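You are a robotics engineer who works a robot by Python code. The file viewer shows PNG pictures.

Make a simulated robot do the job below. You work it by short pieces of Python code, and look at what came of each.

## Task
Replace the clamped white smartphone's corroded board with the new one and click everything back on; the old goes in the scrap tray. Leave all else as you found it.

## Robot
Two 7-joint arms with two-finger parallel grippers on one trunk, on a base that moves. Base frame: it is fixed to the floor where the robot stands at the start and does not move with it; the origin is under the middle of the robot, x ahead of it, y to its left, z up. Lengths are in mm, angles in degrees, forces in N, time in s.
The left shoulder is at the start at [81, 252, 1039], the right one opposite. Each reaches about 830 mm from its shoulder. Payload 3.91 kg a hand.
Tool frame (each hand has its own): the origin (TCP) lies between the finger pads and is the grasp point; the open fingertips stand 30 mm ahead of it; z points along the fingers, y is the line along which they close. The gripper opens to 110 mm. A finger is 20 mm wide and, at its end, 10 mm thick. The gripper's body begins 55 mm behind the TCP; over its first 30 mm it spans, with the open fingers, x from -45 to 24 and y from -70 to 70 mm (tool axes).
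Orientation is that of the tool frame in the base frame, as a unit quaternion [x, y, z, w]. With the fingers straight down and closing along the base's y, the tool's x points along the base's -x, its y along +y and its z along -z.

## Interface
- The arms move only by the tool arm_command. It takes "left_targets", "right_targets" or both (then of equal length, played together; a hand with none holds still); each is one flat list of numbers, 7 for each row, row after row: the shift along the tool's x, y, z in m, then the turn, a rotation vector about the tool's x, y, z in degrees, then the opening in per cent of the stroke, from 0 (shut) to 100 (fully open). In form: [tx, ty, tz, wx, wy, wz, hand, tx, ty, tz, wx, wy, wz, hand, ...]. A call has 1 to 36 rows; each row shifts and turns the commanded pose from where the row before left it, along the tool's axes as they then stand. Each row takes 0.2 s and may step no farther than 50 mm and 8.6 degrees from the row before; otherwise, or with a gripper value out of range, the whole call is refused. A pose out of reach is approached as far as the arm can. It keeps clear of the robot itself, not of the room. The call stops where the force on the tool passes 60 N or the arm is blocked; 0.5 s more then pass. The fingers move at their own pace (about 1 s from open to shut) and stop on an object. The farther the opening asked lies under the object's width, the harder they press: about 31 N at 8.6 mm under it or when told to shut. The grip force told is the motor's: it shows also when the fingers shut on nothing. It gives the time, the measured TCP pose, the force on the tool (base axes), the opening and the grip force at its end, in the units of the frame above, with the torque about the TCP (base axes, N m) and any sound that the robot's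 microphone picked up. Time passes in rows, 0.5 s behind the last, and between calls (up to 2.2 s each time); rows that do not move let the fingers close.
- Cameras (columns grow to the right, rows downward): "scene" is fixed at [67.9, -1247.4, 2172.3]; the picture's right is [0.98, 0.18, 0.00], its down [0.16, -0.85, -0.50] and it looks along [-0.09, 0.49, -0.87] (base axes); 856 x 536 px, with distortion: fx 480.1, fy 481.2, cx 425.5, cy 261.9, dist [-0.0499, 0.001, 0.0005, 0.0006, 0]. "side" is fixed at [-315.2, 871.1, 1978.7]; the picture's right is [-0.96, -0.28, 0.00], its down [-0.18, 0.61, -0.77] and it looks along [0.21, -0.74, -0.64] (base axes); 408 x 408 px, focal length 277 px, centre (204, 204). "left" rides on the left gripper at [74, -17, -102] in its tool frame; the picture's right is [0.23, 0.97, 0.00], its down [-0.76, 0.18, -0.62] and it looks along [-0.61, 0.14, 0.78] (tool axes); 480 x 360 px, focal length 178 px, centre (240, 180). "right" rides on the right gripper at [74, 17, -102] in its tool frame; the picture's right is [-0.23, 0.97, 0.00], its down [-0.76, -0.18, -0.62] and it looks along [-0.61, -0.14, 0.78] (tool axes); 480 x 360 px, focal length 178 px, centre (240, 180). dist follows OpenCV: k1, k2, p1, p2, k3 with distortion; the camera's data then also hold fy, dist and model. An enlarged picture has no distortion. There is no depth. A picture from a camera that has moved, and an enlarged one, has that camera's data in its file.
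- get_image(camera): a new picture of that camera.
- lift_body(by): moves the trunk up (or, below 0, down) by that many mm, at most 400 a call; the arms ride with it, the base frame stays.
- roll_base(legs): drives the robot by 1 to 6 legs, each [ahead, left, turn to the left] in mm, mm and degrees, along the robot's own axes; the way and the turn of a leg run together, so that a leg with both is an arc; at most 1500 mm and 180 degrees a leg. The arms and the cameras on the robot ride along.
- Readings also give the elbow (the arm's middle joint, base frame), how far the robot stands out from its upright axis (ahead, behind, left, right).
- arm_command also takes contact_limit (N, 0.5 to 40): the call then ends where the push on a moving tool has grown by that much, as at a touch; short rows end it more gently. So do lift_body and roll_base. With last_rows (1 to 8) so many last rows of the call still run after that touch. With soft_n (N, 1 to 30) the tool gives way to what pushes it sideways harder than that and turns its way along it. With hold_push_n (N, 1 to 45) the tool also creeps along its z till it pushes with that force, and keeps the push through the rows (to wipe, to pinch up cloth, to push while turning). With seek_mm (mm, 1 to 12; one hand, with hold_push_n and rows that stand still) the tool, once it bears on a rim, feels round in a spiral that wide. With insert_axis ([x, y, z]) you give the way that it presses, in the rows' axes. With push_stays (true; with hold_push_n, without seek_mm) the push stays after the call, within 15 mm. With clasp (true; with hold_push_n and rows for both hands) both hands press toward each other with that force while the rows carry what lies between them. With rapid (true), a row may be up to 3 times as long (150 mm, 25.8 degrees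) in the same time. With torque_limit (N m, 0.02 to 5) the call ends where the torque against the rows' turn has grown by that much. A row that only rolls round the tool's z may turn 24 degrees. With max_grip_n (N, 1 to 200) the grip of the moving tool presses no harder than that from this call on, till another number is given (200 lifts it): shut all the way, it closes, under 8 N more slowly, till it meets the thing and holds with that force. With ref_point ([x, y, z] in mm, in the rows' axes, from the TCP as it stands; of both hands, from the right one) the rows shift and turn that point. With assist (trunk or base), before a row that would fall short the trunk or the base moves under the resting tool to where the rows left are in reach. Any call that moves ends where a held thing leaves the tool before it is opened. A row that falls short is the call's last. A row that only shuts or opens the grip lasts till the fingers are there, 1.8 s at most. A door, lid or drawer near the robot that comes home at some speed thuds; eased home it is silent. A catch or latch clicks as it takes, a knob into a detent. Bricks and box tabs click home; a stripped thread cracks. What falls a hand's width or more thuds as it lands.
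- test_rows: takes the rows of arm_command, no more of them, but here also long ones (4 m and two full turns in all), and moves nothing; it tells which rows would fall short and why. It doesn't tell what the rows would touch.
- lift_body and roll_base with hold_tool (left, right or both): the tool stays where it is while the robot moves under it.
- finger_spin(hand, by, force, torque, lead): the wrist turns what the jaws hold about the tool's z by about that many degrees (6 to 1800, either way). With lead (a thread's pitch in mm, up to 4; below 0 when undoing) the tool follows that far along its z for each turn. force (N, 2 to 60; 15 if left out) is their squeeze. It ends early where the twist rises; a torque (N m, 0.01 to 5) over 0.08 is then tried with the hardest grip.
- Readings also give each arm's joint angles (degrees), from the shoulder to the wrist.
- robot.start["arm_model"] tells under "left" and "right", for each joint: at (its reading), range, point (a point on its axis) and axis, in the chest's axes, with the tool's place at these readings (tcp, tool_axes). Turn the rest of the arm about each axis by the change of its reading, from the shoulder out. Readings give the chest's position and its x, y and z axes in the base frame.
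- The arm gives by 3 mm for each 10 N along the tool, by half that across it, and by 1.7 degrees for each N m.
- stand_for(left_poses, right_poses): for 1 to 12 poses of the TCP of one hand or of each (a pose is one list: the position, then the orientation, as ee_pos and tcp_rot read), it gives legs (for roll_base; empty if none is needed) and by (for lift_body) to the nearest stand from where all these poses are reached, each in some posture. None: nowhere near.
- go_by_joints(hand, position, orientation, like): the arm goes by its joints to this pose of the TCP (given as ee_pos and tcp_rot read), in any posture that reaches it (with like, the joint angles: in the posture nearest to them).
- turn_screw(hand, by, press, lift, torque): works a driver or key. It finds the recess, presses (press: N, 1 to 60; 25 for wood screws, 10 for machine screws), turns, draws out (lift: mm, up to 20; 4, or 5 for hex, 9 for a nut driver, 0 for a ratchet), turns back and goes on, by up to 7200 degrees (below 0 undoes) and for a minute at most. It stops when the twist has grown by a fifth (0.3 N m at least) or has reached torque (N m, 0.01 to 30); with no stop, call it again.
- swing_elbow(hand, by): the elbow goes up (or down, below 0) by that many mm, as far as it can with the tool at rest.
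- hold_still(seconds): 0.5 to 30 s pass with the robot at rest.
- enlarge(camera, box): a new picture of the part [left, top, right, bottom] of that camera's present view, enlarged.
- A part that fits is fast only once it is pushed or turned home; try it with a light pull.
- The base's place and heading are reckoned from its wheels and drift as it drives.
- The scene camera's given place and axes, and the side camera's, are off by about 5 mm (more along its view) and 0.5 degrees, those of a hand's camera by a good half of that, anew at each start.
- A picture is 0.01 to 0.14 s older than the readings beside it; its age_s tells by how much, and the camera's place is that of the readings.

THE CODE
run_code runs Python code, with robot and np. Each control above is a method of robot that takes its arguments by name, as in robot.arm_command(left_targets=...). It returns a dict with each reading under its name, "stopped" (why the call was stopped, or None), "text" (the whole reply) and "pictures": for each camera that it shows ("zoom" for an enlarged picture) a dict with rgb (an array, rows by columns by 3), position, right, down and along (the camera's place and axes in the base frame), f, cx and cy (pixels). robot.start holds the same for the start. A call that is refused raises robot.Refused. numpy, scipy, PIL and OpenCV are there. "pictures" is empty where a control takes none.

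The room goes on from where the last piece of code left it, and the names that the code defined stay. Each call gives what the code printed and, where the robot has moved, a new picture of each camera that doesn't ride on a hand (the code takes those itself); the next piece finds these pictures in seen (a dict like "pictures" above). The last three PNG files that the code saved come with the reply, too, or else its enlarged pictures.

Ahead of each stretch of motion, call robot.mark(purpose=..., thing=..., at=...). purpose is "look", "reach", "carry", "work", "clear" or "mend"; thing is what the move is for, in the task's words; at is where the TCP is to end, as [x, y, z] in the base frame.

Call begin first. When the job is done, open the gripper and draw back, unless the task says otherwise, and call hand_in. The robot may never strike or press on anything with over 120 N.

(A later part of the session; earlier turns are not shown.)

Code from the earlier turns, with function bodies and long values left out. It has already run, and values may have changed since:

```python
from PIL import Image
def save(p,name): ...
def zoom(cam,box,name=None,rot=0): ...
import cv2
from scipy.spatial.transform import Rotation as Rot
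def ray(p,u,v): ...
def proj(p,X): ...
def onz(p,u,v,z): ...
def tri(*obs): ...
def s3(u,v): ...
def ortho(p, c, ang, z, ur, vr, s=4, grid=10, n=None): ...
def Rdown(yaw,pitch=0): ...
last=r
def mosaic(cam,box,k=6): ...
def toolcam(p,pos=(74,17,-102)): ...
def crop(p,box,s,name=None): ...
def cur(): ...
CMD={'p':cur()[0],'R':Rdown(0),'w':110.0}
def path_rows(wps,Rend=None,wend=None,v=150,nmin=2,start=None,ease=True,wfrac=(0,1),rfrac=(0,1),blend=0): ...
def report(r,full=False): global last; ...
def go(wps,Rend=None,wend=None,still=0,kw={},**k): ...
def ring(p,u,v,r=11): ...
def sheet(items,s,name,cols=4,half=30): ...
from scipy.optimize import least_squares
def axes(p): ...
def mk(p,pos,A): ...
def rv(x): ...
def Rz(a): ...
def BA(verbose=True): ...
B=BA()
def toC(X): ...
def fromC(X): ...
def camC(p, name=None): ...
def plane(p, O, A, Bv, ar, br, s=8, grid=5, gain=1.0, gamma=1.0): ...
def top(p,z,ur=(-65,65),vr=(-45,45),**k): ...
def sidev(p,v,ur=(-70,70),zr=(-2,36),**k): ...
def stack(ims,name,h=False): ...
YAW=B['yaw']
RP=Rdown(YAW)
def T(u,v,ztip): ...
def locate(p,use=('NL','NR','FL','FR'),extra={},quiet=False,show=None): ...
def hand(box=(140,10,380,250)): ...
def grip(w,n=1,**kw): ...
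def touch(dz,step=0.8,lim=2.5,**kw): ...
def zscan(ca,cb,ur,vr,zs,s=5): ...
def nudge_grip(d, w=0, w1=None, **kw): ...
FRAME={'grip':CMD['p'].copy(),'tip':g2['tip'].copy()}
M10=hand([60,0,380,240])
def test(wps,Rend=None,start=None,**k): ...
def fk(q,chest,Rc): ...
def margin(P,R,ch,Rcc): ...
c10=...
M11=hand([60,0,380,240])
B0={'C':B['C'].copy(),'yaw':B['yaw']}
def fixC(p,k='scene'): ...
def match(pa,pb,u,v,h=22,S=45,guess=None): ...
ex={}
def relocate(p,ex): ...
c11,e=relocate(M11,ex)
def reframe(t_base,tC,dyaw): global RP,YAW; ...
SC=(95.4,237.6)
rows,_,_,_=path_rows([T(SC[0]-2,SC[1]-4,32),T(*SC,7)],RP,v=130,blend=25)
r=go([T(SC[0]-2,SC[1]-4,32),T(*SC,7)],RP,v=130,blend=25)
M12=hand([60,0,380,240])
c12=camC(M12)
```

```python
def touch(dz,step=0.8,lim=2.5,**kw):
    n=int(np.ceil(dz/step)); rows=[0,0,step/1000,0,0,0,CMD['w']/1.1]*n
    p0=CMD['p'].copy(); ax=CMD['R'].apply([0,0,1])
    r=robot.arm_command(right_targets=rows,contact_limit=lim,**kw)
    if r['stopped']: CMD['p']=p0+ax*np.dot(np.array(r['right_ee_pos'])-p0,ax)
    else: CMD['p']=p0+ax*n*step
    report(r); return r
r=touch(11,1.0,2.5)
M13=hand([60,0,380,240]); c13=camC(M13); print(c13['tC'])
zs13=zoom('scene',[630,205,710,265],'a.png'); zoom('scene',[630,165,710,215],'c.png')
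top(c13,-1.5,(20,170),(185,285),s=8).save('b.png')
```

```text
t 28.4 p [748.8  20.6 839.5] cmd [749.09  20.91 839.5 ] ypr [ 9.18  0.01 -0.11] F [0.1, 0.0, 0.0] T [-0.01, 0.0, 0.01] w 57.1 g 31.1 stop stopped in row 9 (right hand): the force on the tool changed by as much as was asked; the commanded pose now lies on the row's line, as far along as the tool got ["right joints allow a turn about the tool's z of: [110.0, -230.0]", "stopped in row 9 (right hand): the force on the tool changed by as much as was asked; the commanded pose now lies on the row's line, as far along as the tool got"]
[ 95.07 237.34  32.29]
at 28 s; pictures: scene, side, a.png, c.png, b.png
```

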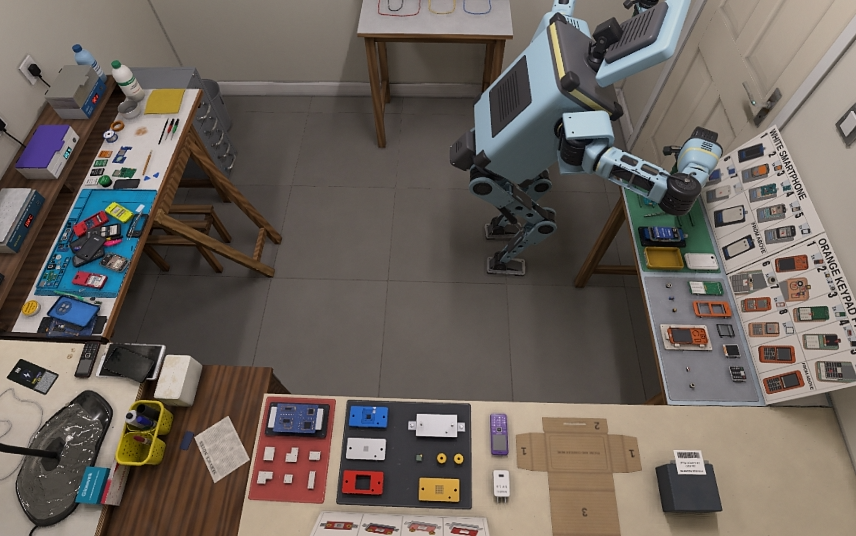

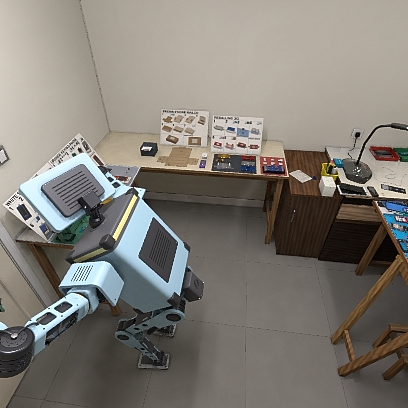

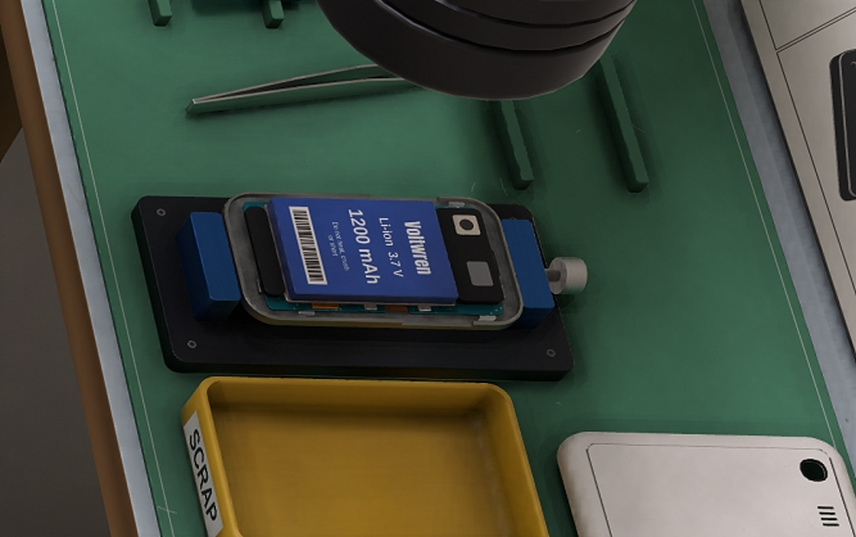

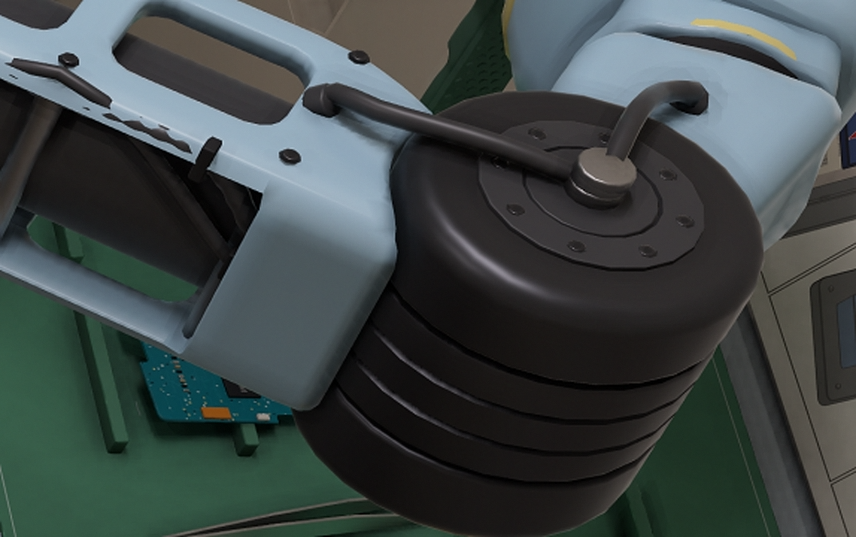

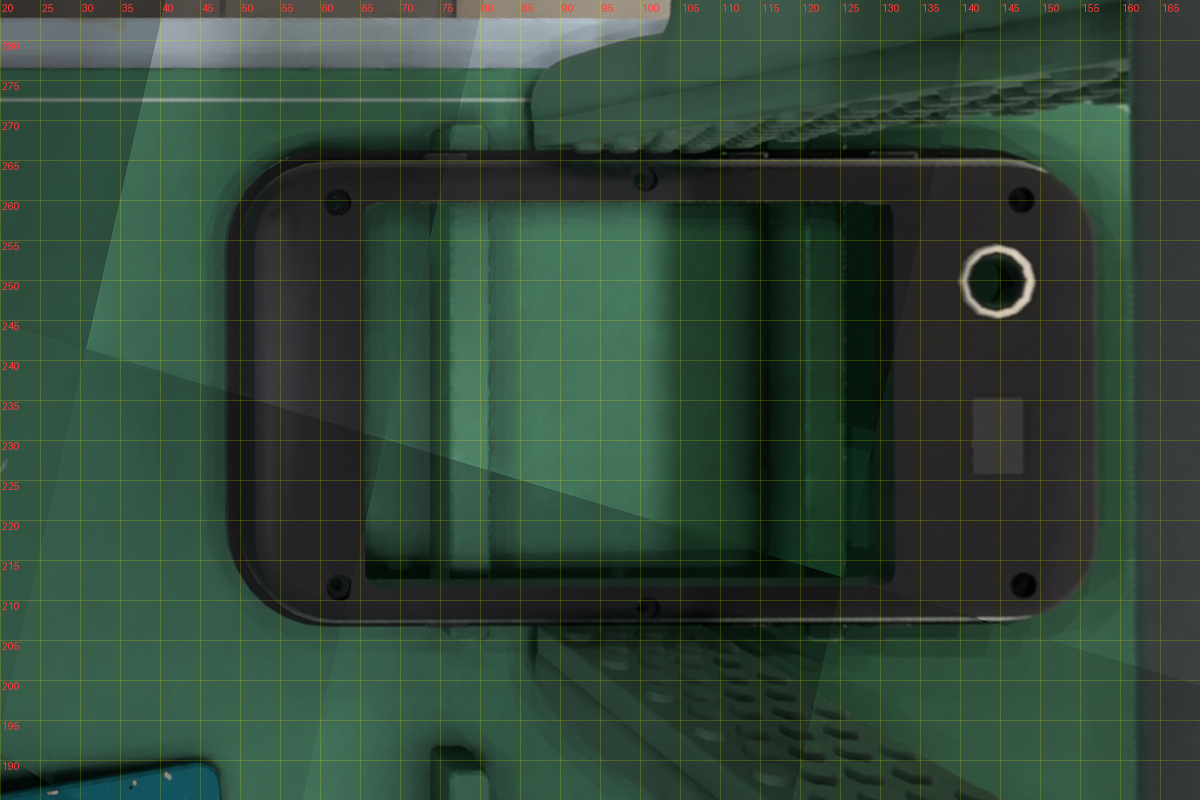

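```python
FRAME.update(place=CMD['p'].copy(),ptip=c13['tC']-[0,0,30])
robot.mark(purpose='clear',thing='mid frame',at=T(*SC,25).tolist())
grip(67)
M13b=hand([60,0,380,240])
robot.mark(purpose='reach',thing='battery',at=T(-6,0,21).tolist())
r=go([T(*SC,42),T(-7,0,48)],wend=56,v=190,blend=25,wfrac=(0.3,1))
M14=hand([140,0,380,240])
ex={n:(B['P'][n],None,0.4) for n in('NL','NR','FL','FR')}
c14=locate(M14); c14b,e=relocate(M14,c14['ob'])
crop(M14,(100,280,1000,1180),1.4,'a.png')
top(c14b,19,s=11,ur=(-60,60),vr=(-36,36),gamma=0.6).save('b.png')
stack([sidev(fixC(zs13),-22,ur=(-60,60),zr=(2,32),s=11,gamma=0.6),sidev(c10,22,ur=(-60,60),zr=(2,32),s=11,gamma=0.6)],'c.png')
```

```text
t 29.1 p [749.   22.3 839.5] cmd [749.09  20.91 839.5 ] ypr [ 9.18  0.01 -0.11] F [-0.2, 0.3, -0.1] T [-0.01, 0.02, -0.01] w 66.9 g 0.0 stop None ["right joints allow a turn about the tool's z of: [110.0, -230.0]"]
t 32.2 p [ 685.  -230.7  884.2] cmd [ 684.96 -229.74  885.41] ypr [ 8.95 -0.14  0.33] F [0.6, 0.4, 0.4] T [-0.01, 0.02, -0.01] w 56.4 g 0.1 stop None ["right joints allow a turn about the tool's z of: [130.0, -200.0]"]
tip in clamp frame [-6.24 -1.43 46.85] ypr [-0.   -0.17  0.33] corr [ 0.87 -0.52 -0.14  0.   -0.03  0.01] cost 3.6 ['NL', 'NR', 'FL', 'FR']
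[ 0.9  -0.55 -0.13  0.03 -0.01  0.02] 0.645938205640154
at 32 s; pictures: scene, side, a.png, b.png, c.png
```

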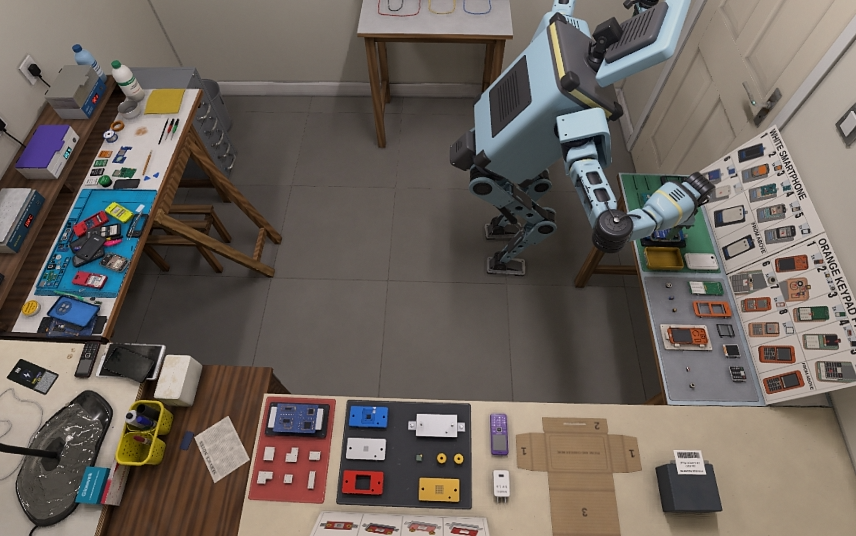

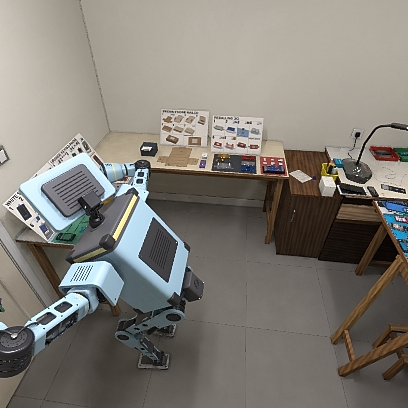

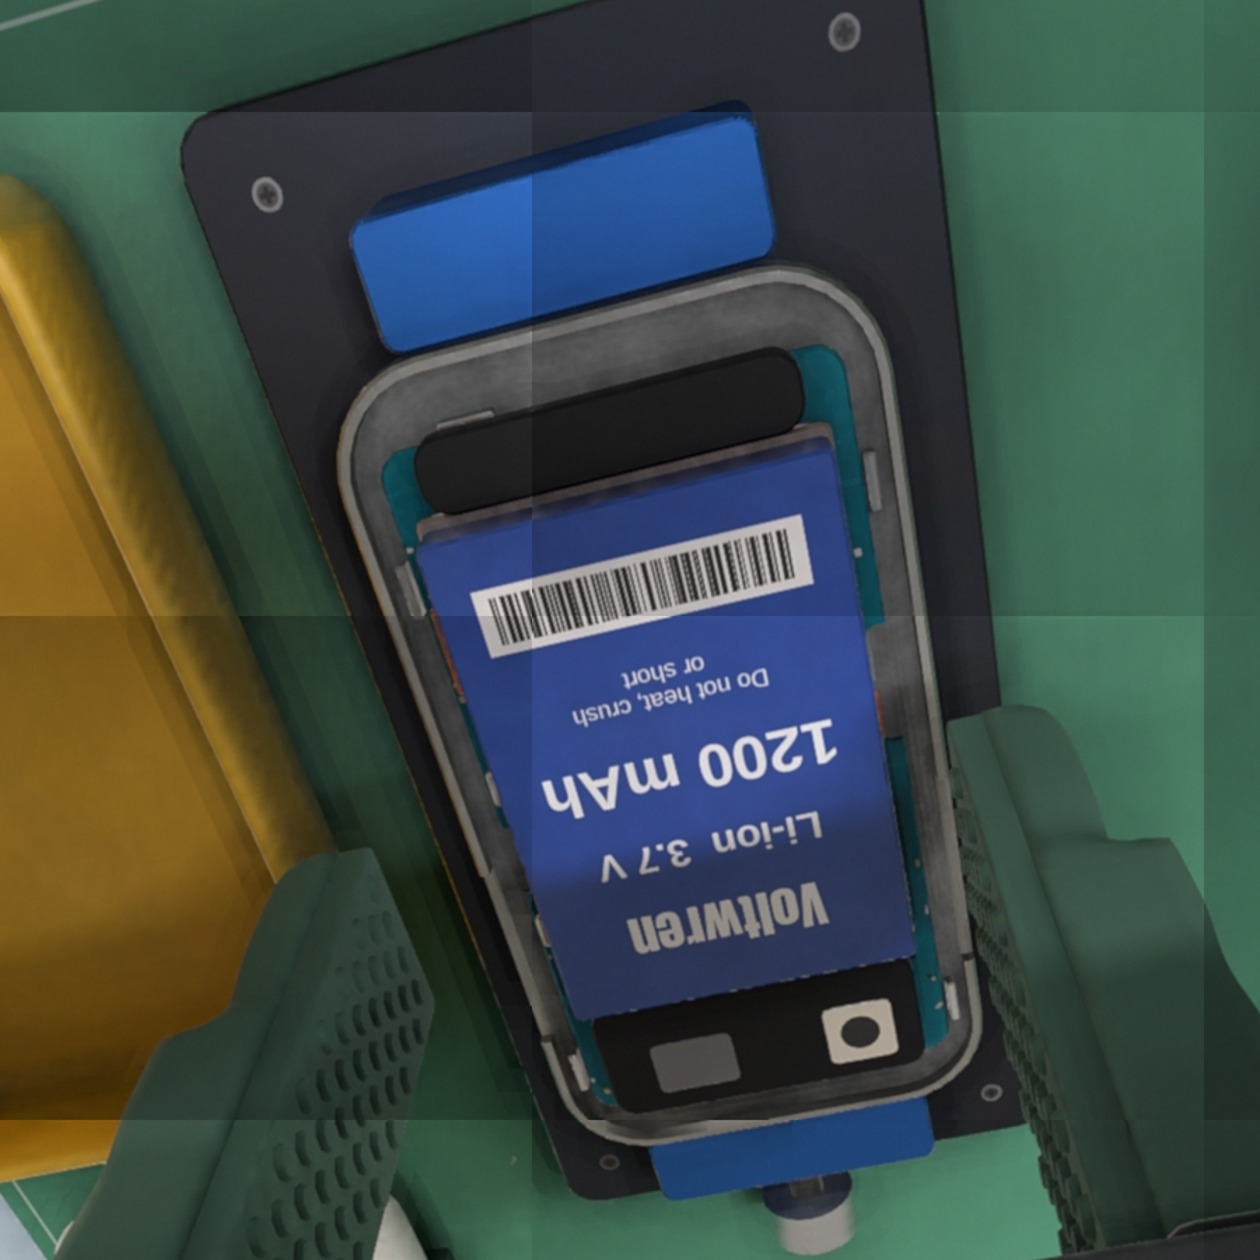

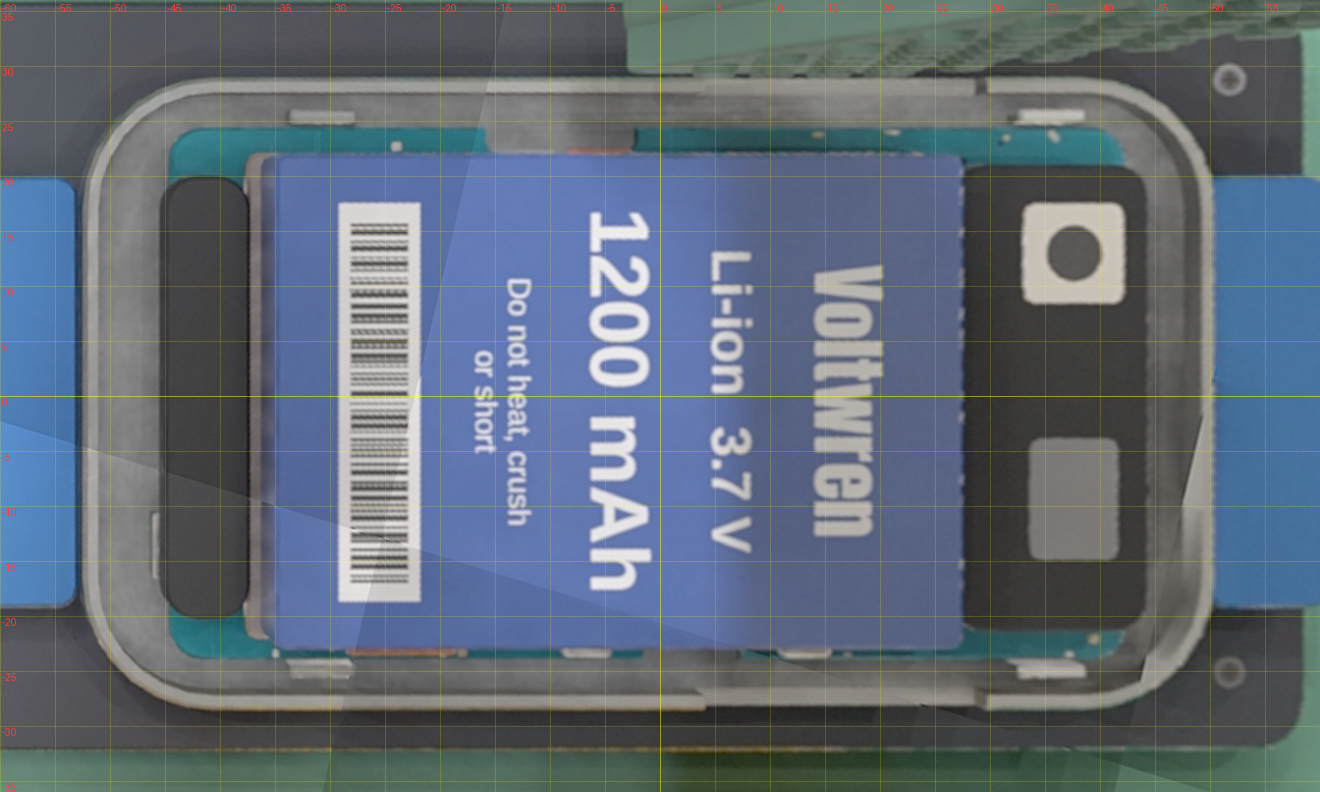

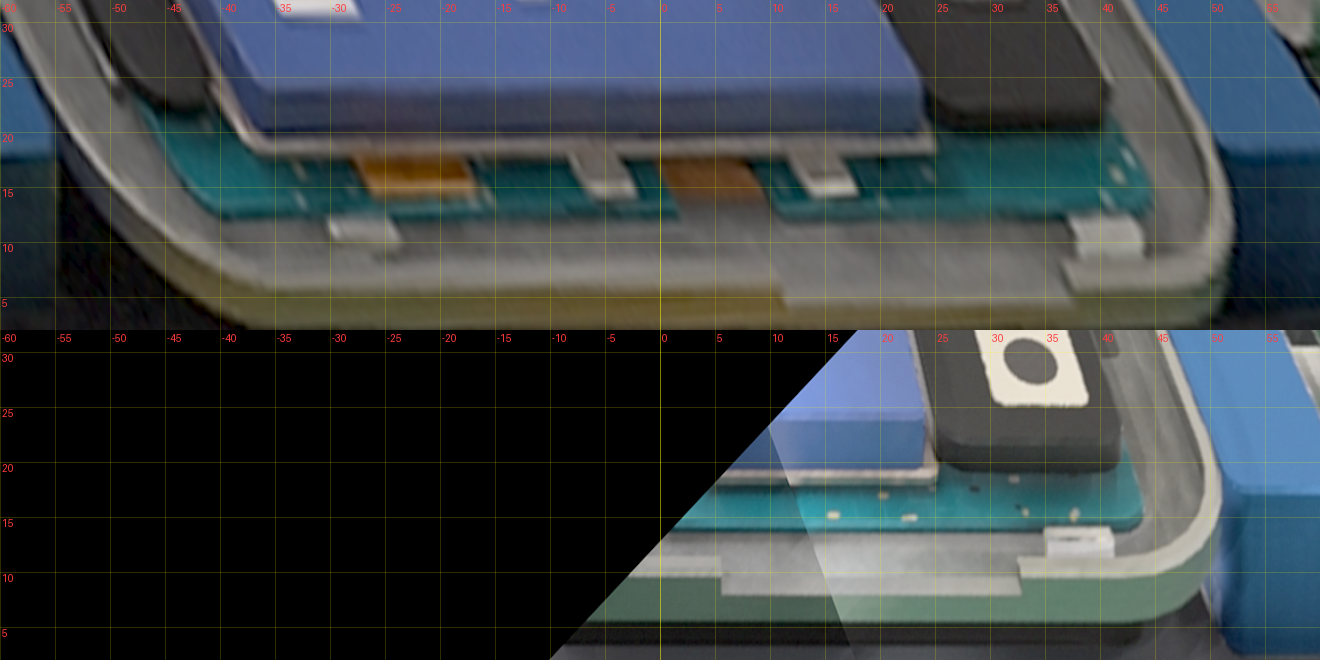

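```python
def RY(y=0,p=0,r=0): return Rot.from_euler('ZYX',[YAW+y,p,r],degrees=True)*Rdown(0)
RPH=RY(0,0.15,-0.3)
OFF=np.array([-0.7,0.9,0.7])
r=go([T(-6.2,0,21.0)],RPH,wend=52,v=70)
M15=hand([140,0,380,240]); c15=locate(M15,('NL','NR')); 
crop(M15,(100,380,1000,1280),1.0,'a.png')
```

```text
t 33.1 p [ 685.  -227.2  857.9] cmd [ 685.05 -228.72  858.91] ypr [ 8.83 -0.11 -0.12] F [-0.4, -1.1, 0.1] T [-0.02, 0.03, -0.01] w 52.9 g 0.1 stop None ["right joints allow a turn about the tool's z of: [130.0, -200.0]"]
tip in clamp frame [-7.2  -0.34 20.7 ] ypr [-0.02 -0.08 -0.23] corr [-0.25 -2.8   0.01 -0.11  0.01  0.11] cost 23.8 ['NL', 'NR']
at 33 s; pictures: scene, side, a.png
```

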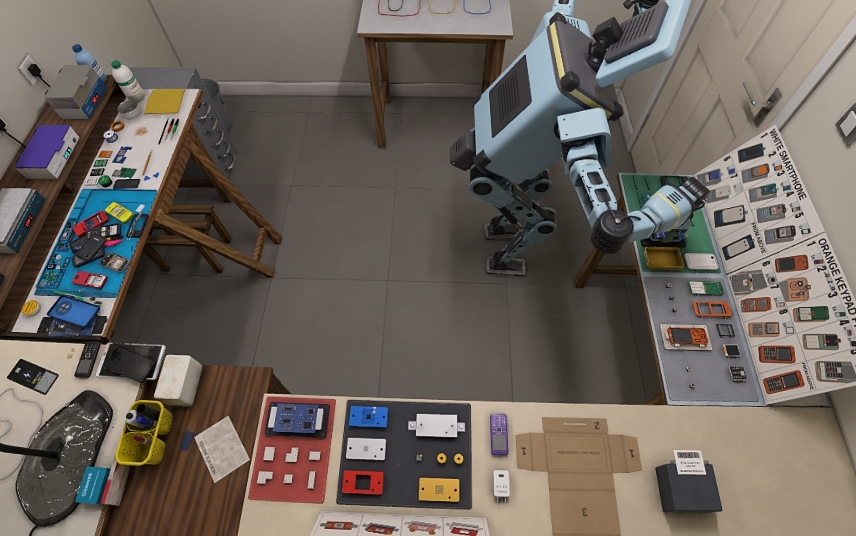

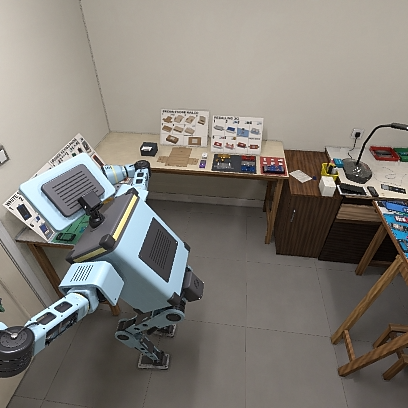

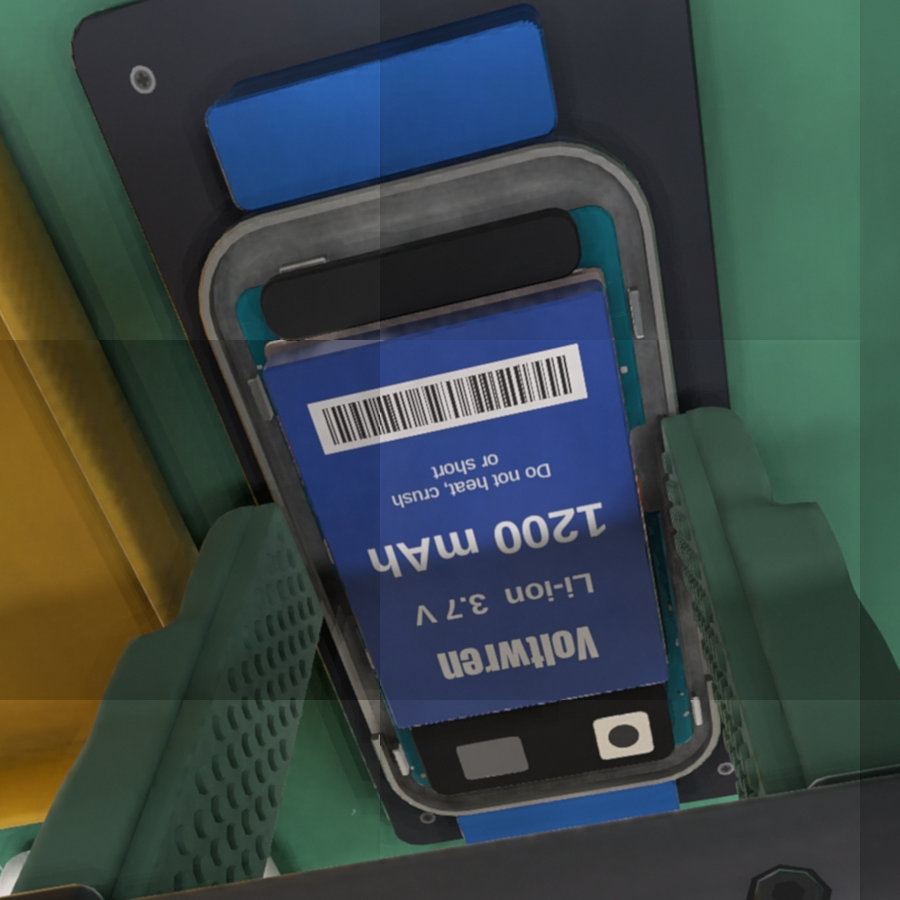

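```python
def locate(p,use=('NL','NR','FL','FR'),extra={},quiet=False,show=None):
    c=camC(p); ob={}
    H,W=p['rgb'].shape[:2]
    def cam(e):
        R=rv(e[3:])@p['R']; t=p['tcp']+e[:3]
        o=mk(p,toC(t+R@B['hp']),Rz(B['yaw']).T@R@B['hR']); o['tC']=toC(t); o['RC']=Rz(B['yaw']).T@R; return o
    def res(e):
        c=cam(e)
        return np.concatenate([e[:3]/1.2,e[3:]/0.12]+[(proj(c,X)-uv)/s for X,uv,s in ob.values()])
    ob.update(extra)
    for n in use:
        X=B['P'][n]; uv=proj(c,X); rad=p['f']*2.6/np.dot(X-c['position'],c['along'])
        if not(rad+22<uv[0]<W-rad-22 and rad+22<uv[1]<H-rad-22): continue
        a=ring(p,uv[0],uv[1],rad*(1.25 if ob else 2.0)); a=np.array(ring(p,a[0],a[1],rad))
        if len(ob)>=2 and np.linalg.norm(a-uv)>2.5: continue
        ob[n]=(X,a,0.3)
        s=least_squares(res,np.zeros(6)); c=cam(s.x)
    s=least_squares(res,np.zeros(6)); c=cam(s.x)
    tip=c['tC']+c['RC']@[0,0,30]
    c['ypr']=Rot.from_matrix(c['RC']@Rdown(0).as_matrix().T).as_euler('ZYX',degrees=True)
    if not quiet: print('tip',tip,'ypr',c['ypr'],'corr',s.x,'cost %.1f'%(2*s.cost),list(ob),'| tip-cmd',tip-(toC(CMD['p'])+Rz(YAW).T@CMD['R'].apply([0,0,30])))
    if show: sheet([(p,*o[1]) for o in ob.values()],4,show)
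    c['tip']=tip; c['ob']=ob
    return c
c15=locate(M15)
nudge_grip([0.5,0.2,0.2],0,max_grip_n=20)
G3=hand([140,0,380,240]); g3=locate(G3)
BAT={'tip':g3['tip'].copy()}
robot.mark(purpose='work',thing='battery: lift off',at=(CMD['p']+[0,0,12]).tolist())
r=go([CMD['p']+[0,0,12]],v=18,kw={'contact_limit':20})
M16=hand([140,0,380,240]); c16=locate(M16,('NL','NR')); 
crop(M16,(100,380,1000,1280),1.2,'a.png')
```

```text
tip [-7.22 -0.47 20.69] ypr [-0.1  -0.11 -0.19] corr [-0.25 -2.95 -0.   -0.07 -0.01  0.03] cost 13.7 ['NL', 'NR', 'FL'] | tip-cmd [-0.39 -1.31 -1.01]
t 34.2 p [ 685.2 -226.7  859.1] cmd [ 685.51 -228.44  859.11] ypr [ 8.95  0.36 -0.2 ] F [0.0, 1.6, 0.3] T [-0.03, 0.03, -0.01] w 42.6 g 17.6 stop None ["right joints allow a turn about the tool's z of: [130.0, -200.0]"]
tip [-6.3   0.86 21.25] ypr [ 0.01  0.35 -0.22] corr [ 0.48 -1.94 -0.64 -0.02 -0.01  0.03] cost 3.1 ['NL', 'NR'] | tip-cmd [ 0.03 -0.18 -0.65]
t 35.9 p [ 685.2 -228.6  870.7] cmd [ 685.51 -228.44  871.11] ypr [ 8.95  0.36 -0.2 ] F [-0.3, -0.1, -0.3] T [0.0, 0.0, 0.0] w 42.6 g 17.6 stop None ["right joints allow a turn about the tool's z of: [130.0, -200.0]"]
tip [-5.88 -0.19 33.17] ypr [ 0.02  0.35 -0.22] corr [ 1.05 -1.02 -0.32 -0.01 -0.02  0.03] cost 1.7 ['NL', 'NR'] | tip-cmd [ 0.45 -1.23 -0.73]
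at 36 s; pictures: scene, side, a.png
```

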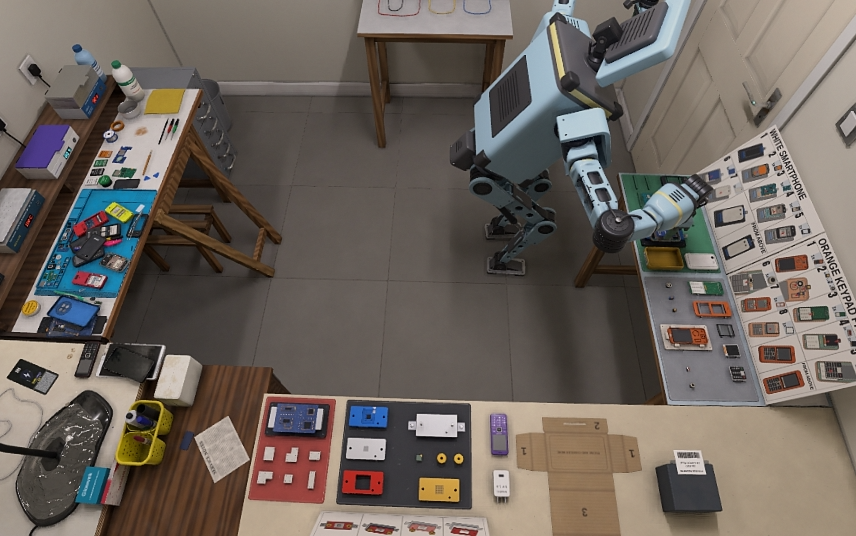

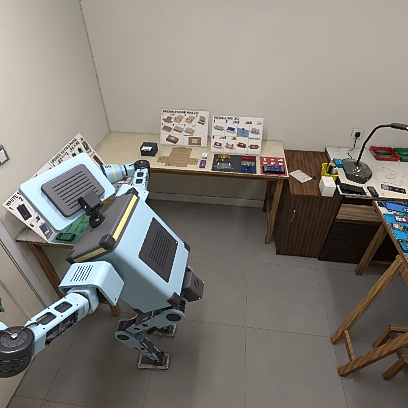

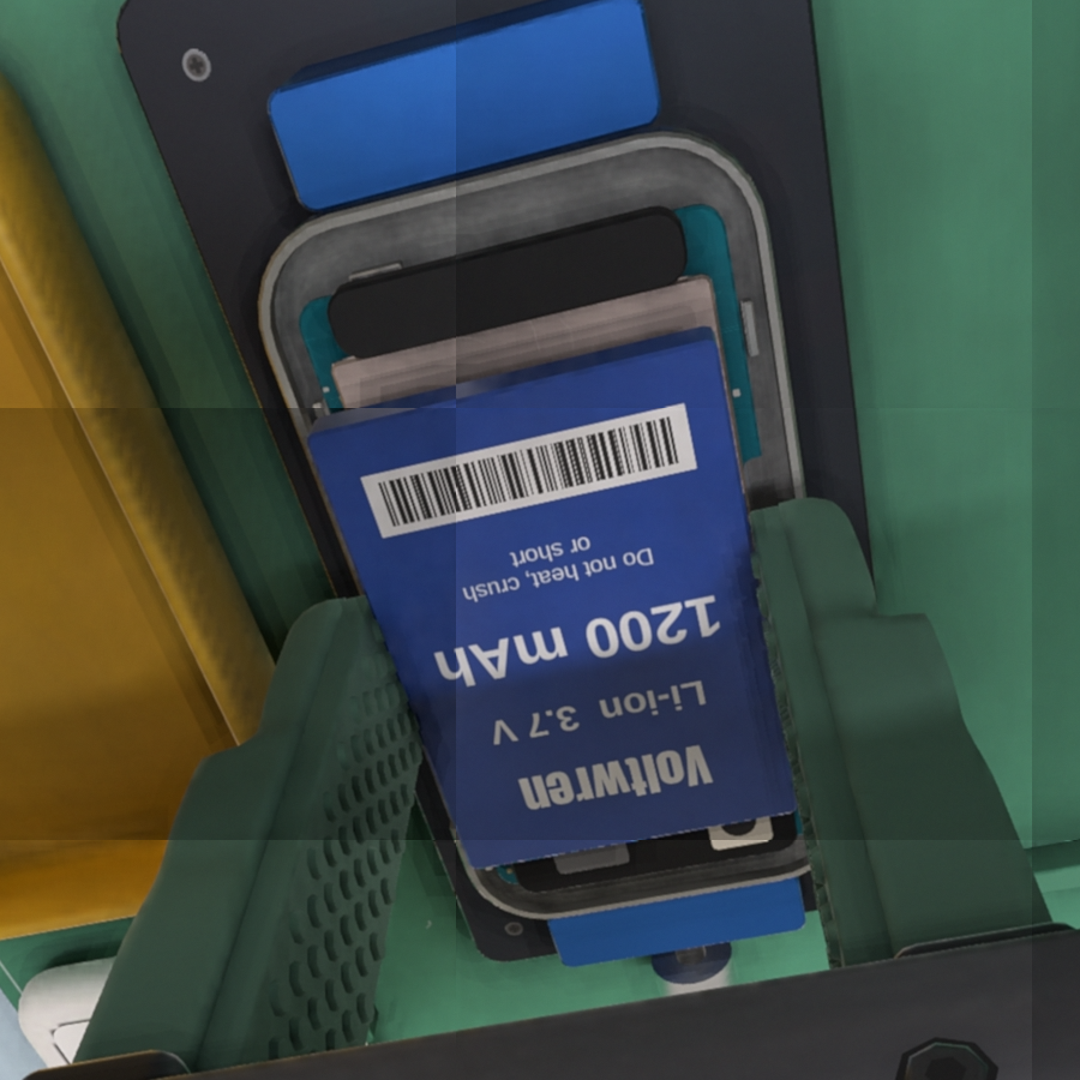

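```python
B['C']=B['C']-np.array([0.54,-1.6,-0.27]); OFF=np.array([0.4,-0.6,0.5])
SA=(100.3,82.5)
robot.mark(purpose='carry',thing='battery',at=T(*SA,0).tolist())
r=go([T(2,6,42),T(SA[0]-3,SA[1]-3,34),T(*SA,4.0)],RP,v=150,blend=25)
r=touch(7,1.0,2.5)
M17=hand([60,0,380,240]); c17=locate(M17,('FL',))
top(c17,-1.5,(40,150),(40,125),s=8).save('b.png'); crop(M17,(0,0,1920,1440),0.7,'a.png')
```

```text
t 38.1 p [ 777.9 -130.7  842.6] cmd [ 777.95 -130.53  841.98] ypr [ 8.83 -0.02  0.23] F [-0.1, 0.2, -0.9] T [0.01, -0.04, 0.01] w 42.6 g 17.1 stop None ["right joints allow a turn about the tool's z of: [130.0, -210.0]"]
t 39.5 p [ 777.1 -130.3  839.7] cmd [ 777.95 -130.53  839.7 ] ypr [ 8.83 -0.02  0.23] F [-0.7, 0.8, -0.6] T [0.0, 0.0, 0.02] w 42.6 g 17.7 stop stopped in row 4 (right hand): the force on the tool changed by as much as was asked; the commanded pose now lies on the row's line, as far along as the tool got ["right joints allow a turn about the tool's z of: [130.0, -210.0]", "stopped in row 4 (right hand): the force on the tool changed by as much as was asked; the commanded pose now lies on the row's line, as far along as the tool got"]
tip [99.84 83.24  1.75] ypr [-0.14 -0.02  0.24] corr [-0.11  0.9  -0.47  0.01 -0.   -0.  ] cost 0.7 ['FL'] | tip-cmd [-0.77  1.39 -0.47]
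at 39 s; pictures: scene, side, b.png, a.png
```

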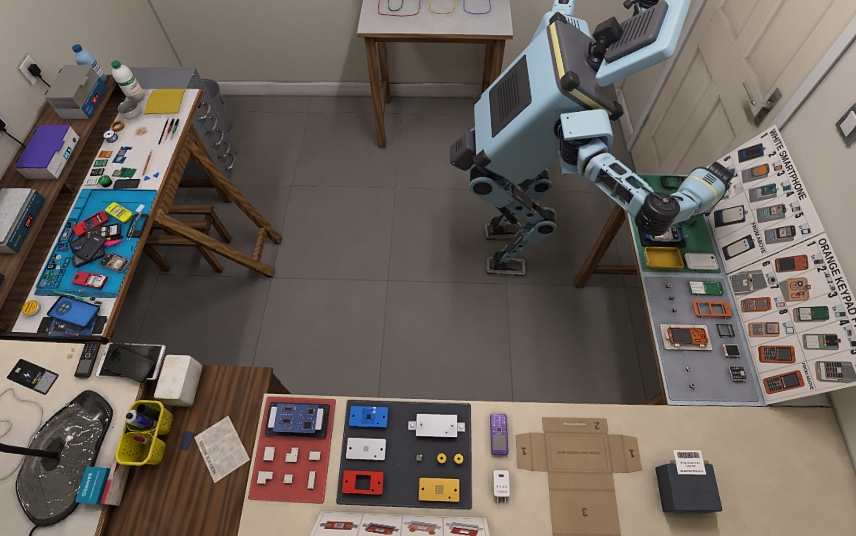

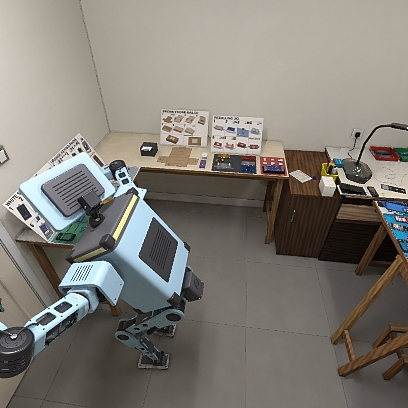

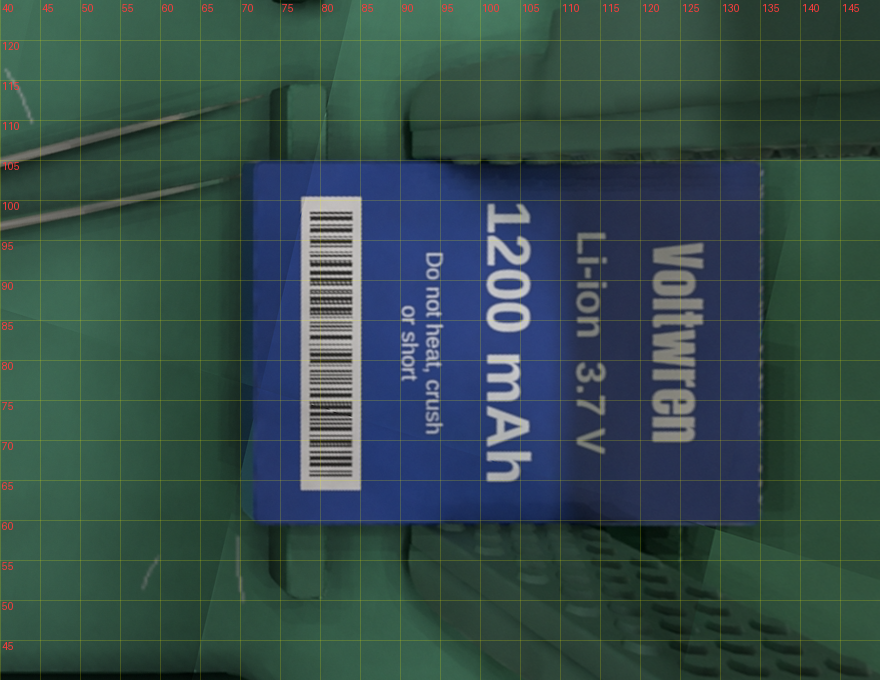

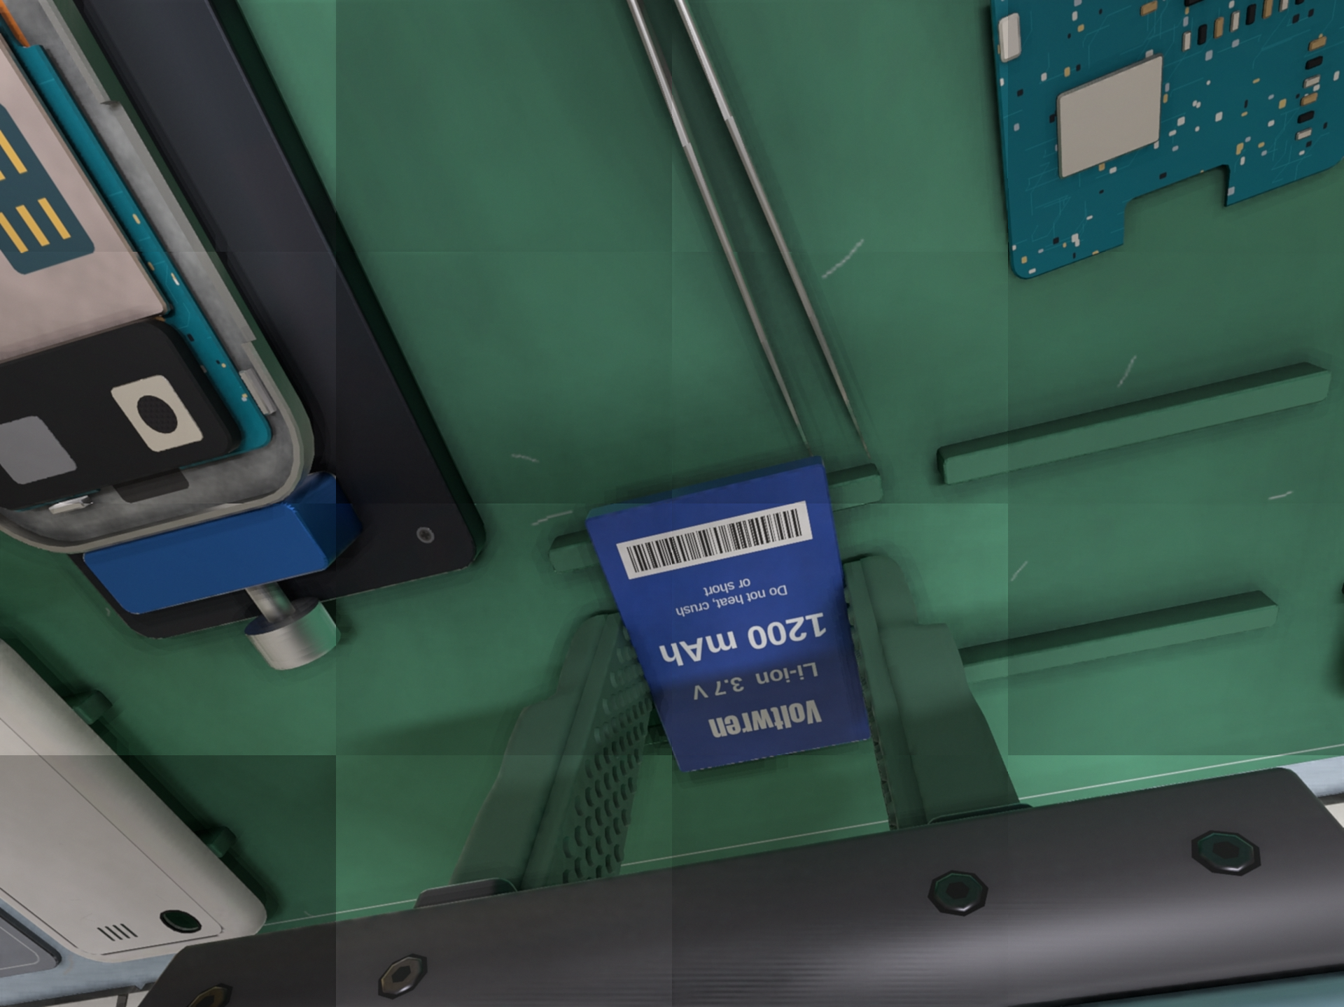

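```python
for nm,P in (('G3',G3),('M16',M16)):
    for (u,v) in [(410,785),(675,725),(660,1050),(540,1070)]:
        print(nm,(u,v),match(P,M17,u,v,h=20,S=20,guess=(u+480,v)),end=' ')
    print()
# rail height from two views
print('railB near',zscan(c17,c10,(72,85),(180,196),np.arange(-6,2,0.1)),zscan(c17,c10,(72,85),(122,132),np.arange(-6,2,0.1)))
print('mat scratch',zscan(c17,c10,(37,50),(108,122),np.arange(-12,-3,0.1)),zscan(c17,c10,(60,70),(152,162),np.arange(-12,-3,0.1)))
print('tweezer',[zscan(c17,c10,(u,u+8),(92,116),np.arange(-10,6,0.1)) for u in (20,40,52,60)])
im=crop(M17,(760,560,1360,900),2.4); Image.fromarray((255*(np.asarray(im)/255.)**0.7).astype(np.uint8)).save('a.png')
zs14=zoom('scene',[630,195,710,255],'b.png')
```

```text
G3 (410, 785) (array([889.93, 785.13]), np.float32(0.9992883)) G3 (675, 725) (array([1155.03,  725.09]), np.float32(0.9995349)) G3 (660, 1050) (array([1140.  , 1049.83]), np.float32(0.99833876)) G3 (540, 1070) (array([1019.97, 1070.01]), np.float32(0.9420456)) 
M16 (410, 785) (array([889.93, 785.11]), np.float32(0.9993445)) M16 (675, 725) (array([1155.04,  725.29]), np.float32(0.9964938)) M16 (660, 1050) (array([1140.01, 1049.83]), np.float32(0.9984236)) M16 (540, 1070) (array([1020.  , 1070.04]), np.float32(0.9360553)) 
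railB near (-6.0, 0.42) (-5.9, 0.26)
mat scratch (-5.5, 0.36) (-7.1, 0.89)
tweezer [(3.0, 0.9), (-0.5, 0.74), (-3.0, 0.51), (-4.7, 0.51)]
at 39 s; pictures: a.png, b.png
```

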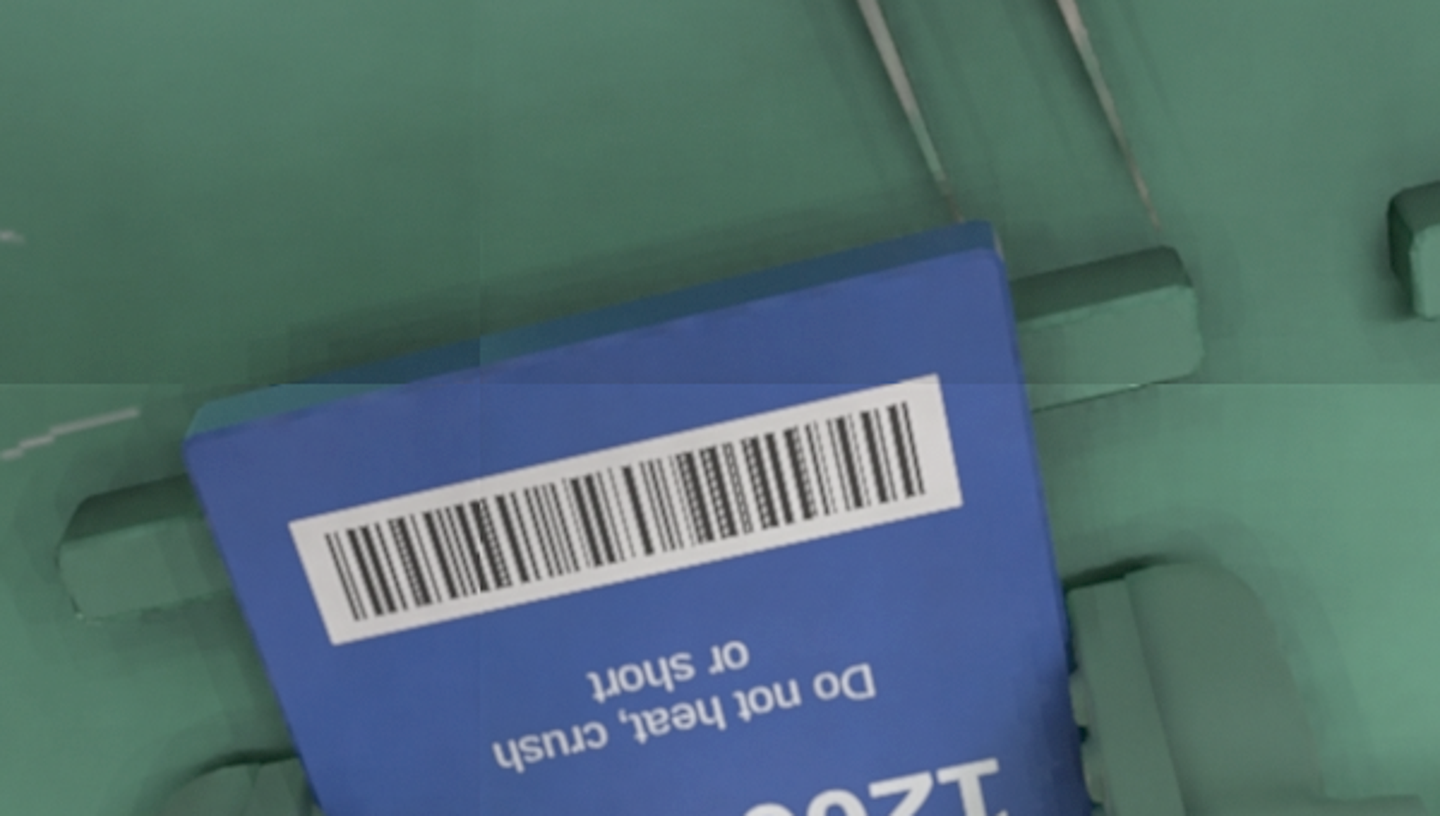

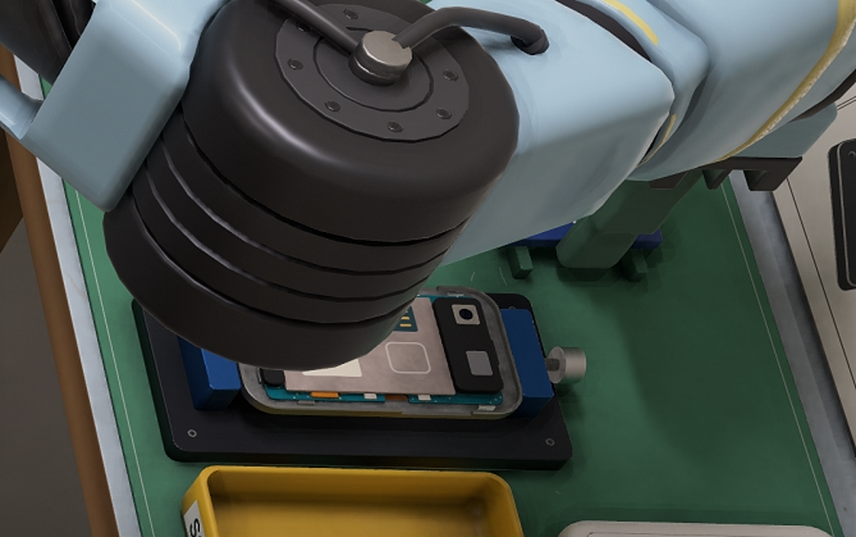

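```python
BAT.update(place=CMD['p'].copy())
robot.mark(purpose='clear',thing='battery',at=T(*SA,25).tolist())
grip(53)
M17b=hand([60,0,380,240]); c17b=locate(M17b,('FL',))
print('battery z',zscan(c17b,c17,(76,110),(65,100),np.arange(-1,8,0.1)))
robot.mark(purpose='reach',thing='shield plate',at=T(5,0,18.3).tolist())
r=go([T(*SA,36),T(5,0,42)],RPH,wend=52,v=160,blend=25)
M18=hand([140,0,380,240]); c18=locate(M18)
crop(M18,(100,180,1000,1180),1.3,'a.png')
top(c18,19.5,s=11,ur=(-60,60),vr=(-36,36),gamma=0.6).save('b.png')
stack([sidev(fixC(zs14),-22.3,ur=(-60,60),zr=(2,32),s=11,gamma=0.6),sidev(c17,22.3,ur=(-60,60),zr=(2,32),s=11,gamma=0.6)],'c.png')
```

```text
t 40.0 p [ 777.1 -130.3  839.7] cmd [ 777.95 -130.53  839.7 ] ypr [ 8.83 -0.02  0.23] F [-0.4, 0.0, -0.5] T [-0.01, 0.03, -0.03] w 53.0 g 0.1 stop None ["right joints allow a turn about the tool's z of: [130.0, -210.0]"]
tip [99.8  83.22  1.75] ypr [-0.14 -0.02  0.24] corr [-0.14  0.88 -0.47  0.01 -0.   -0.01] cost 0.7 ['FL'] | tip-cmd [-0.8   1.38 -0.47]
battery z (-0.8, 0.98)
t 42.1 p [ 696.8 -226.2  878. ] cmd [ 696.67 -226.87  879.98] ypr [ 8.95  0.25 -0.21] F [0.1, 0.0, 0.3] T [-0.03, -0.03, -0.02] w 53.0 g 0.1 stop None ["right joints allow a turn about the tool's z of: [130.0, -200.0]"]
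tip [ 5.71  0.29 40.93] ypr [ 0.01  0.32 -0.38] corr [ 0.26  0.55  0.41 -0.18  0.04  0.03] cost 15.9 ['NL', 'NR', 'FL', 'FR'] | tip-cmd [ 0.48  1.11 -1.57]
at 42 s; pictures: scene, side, a.png, b.png, c.png
```

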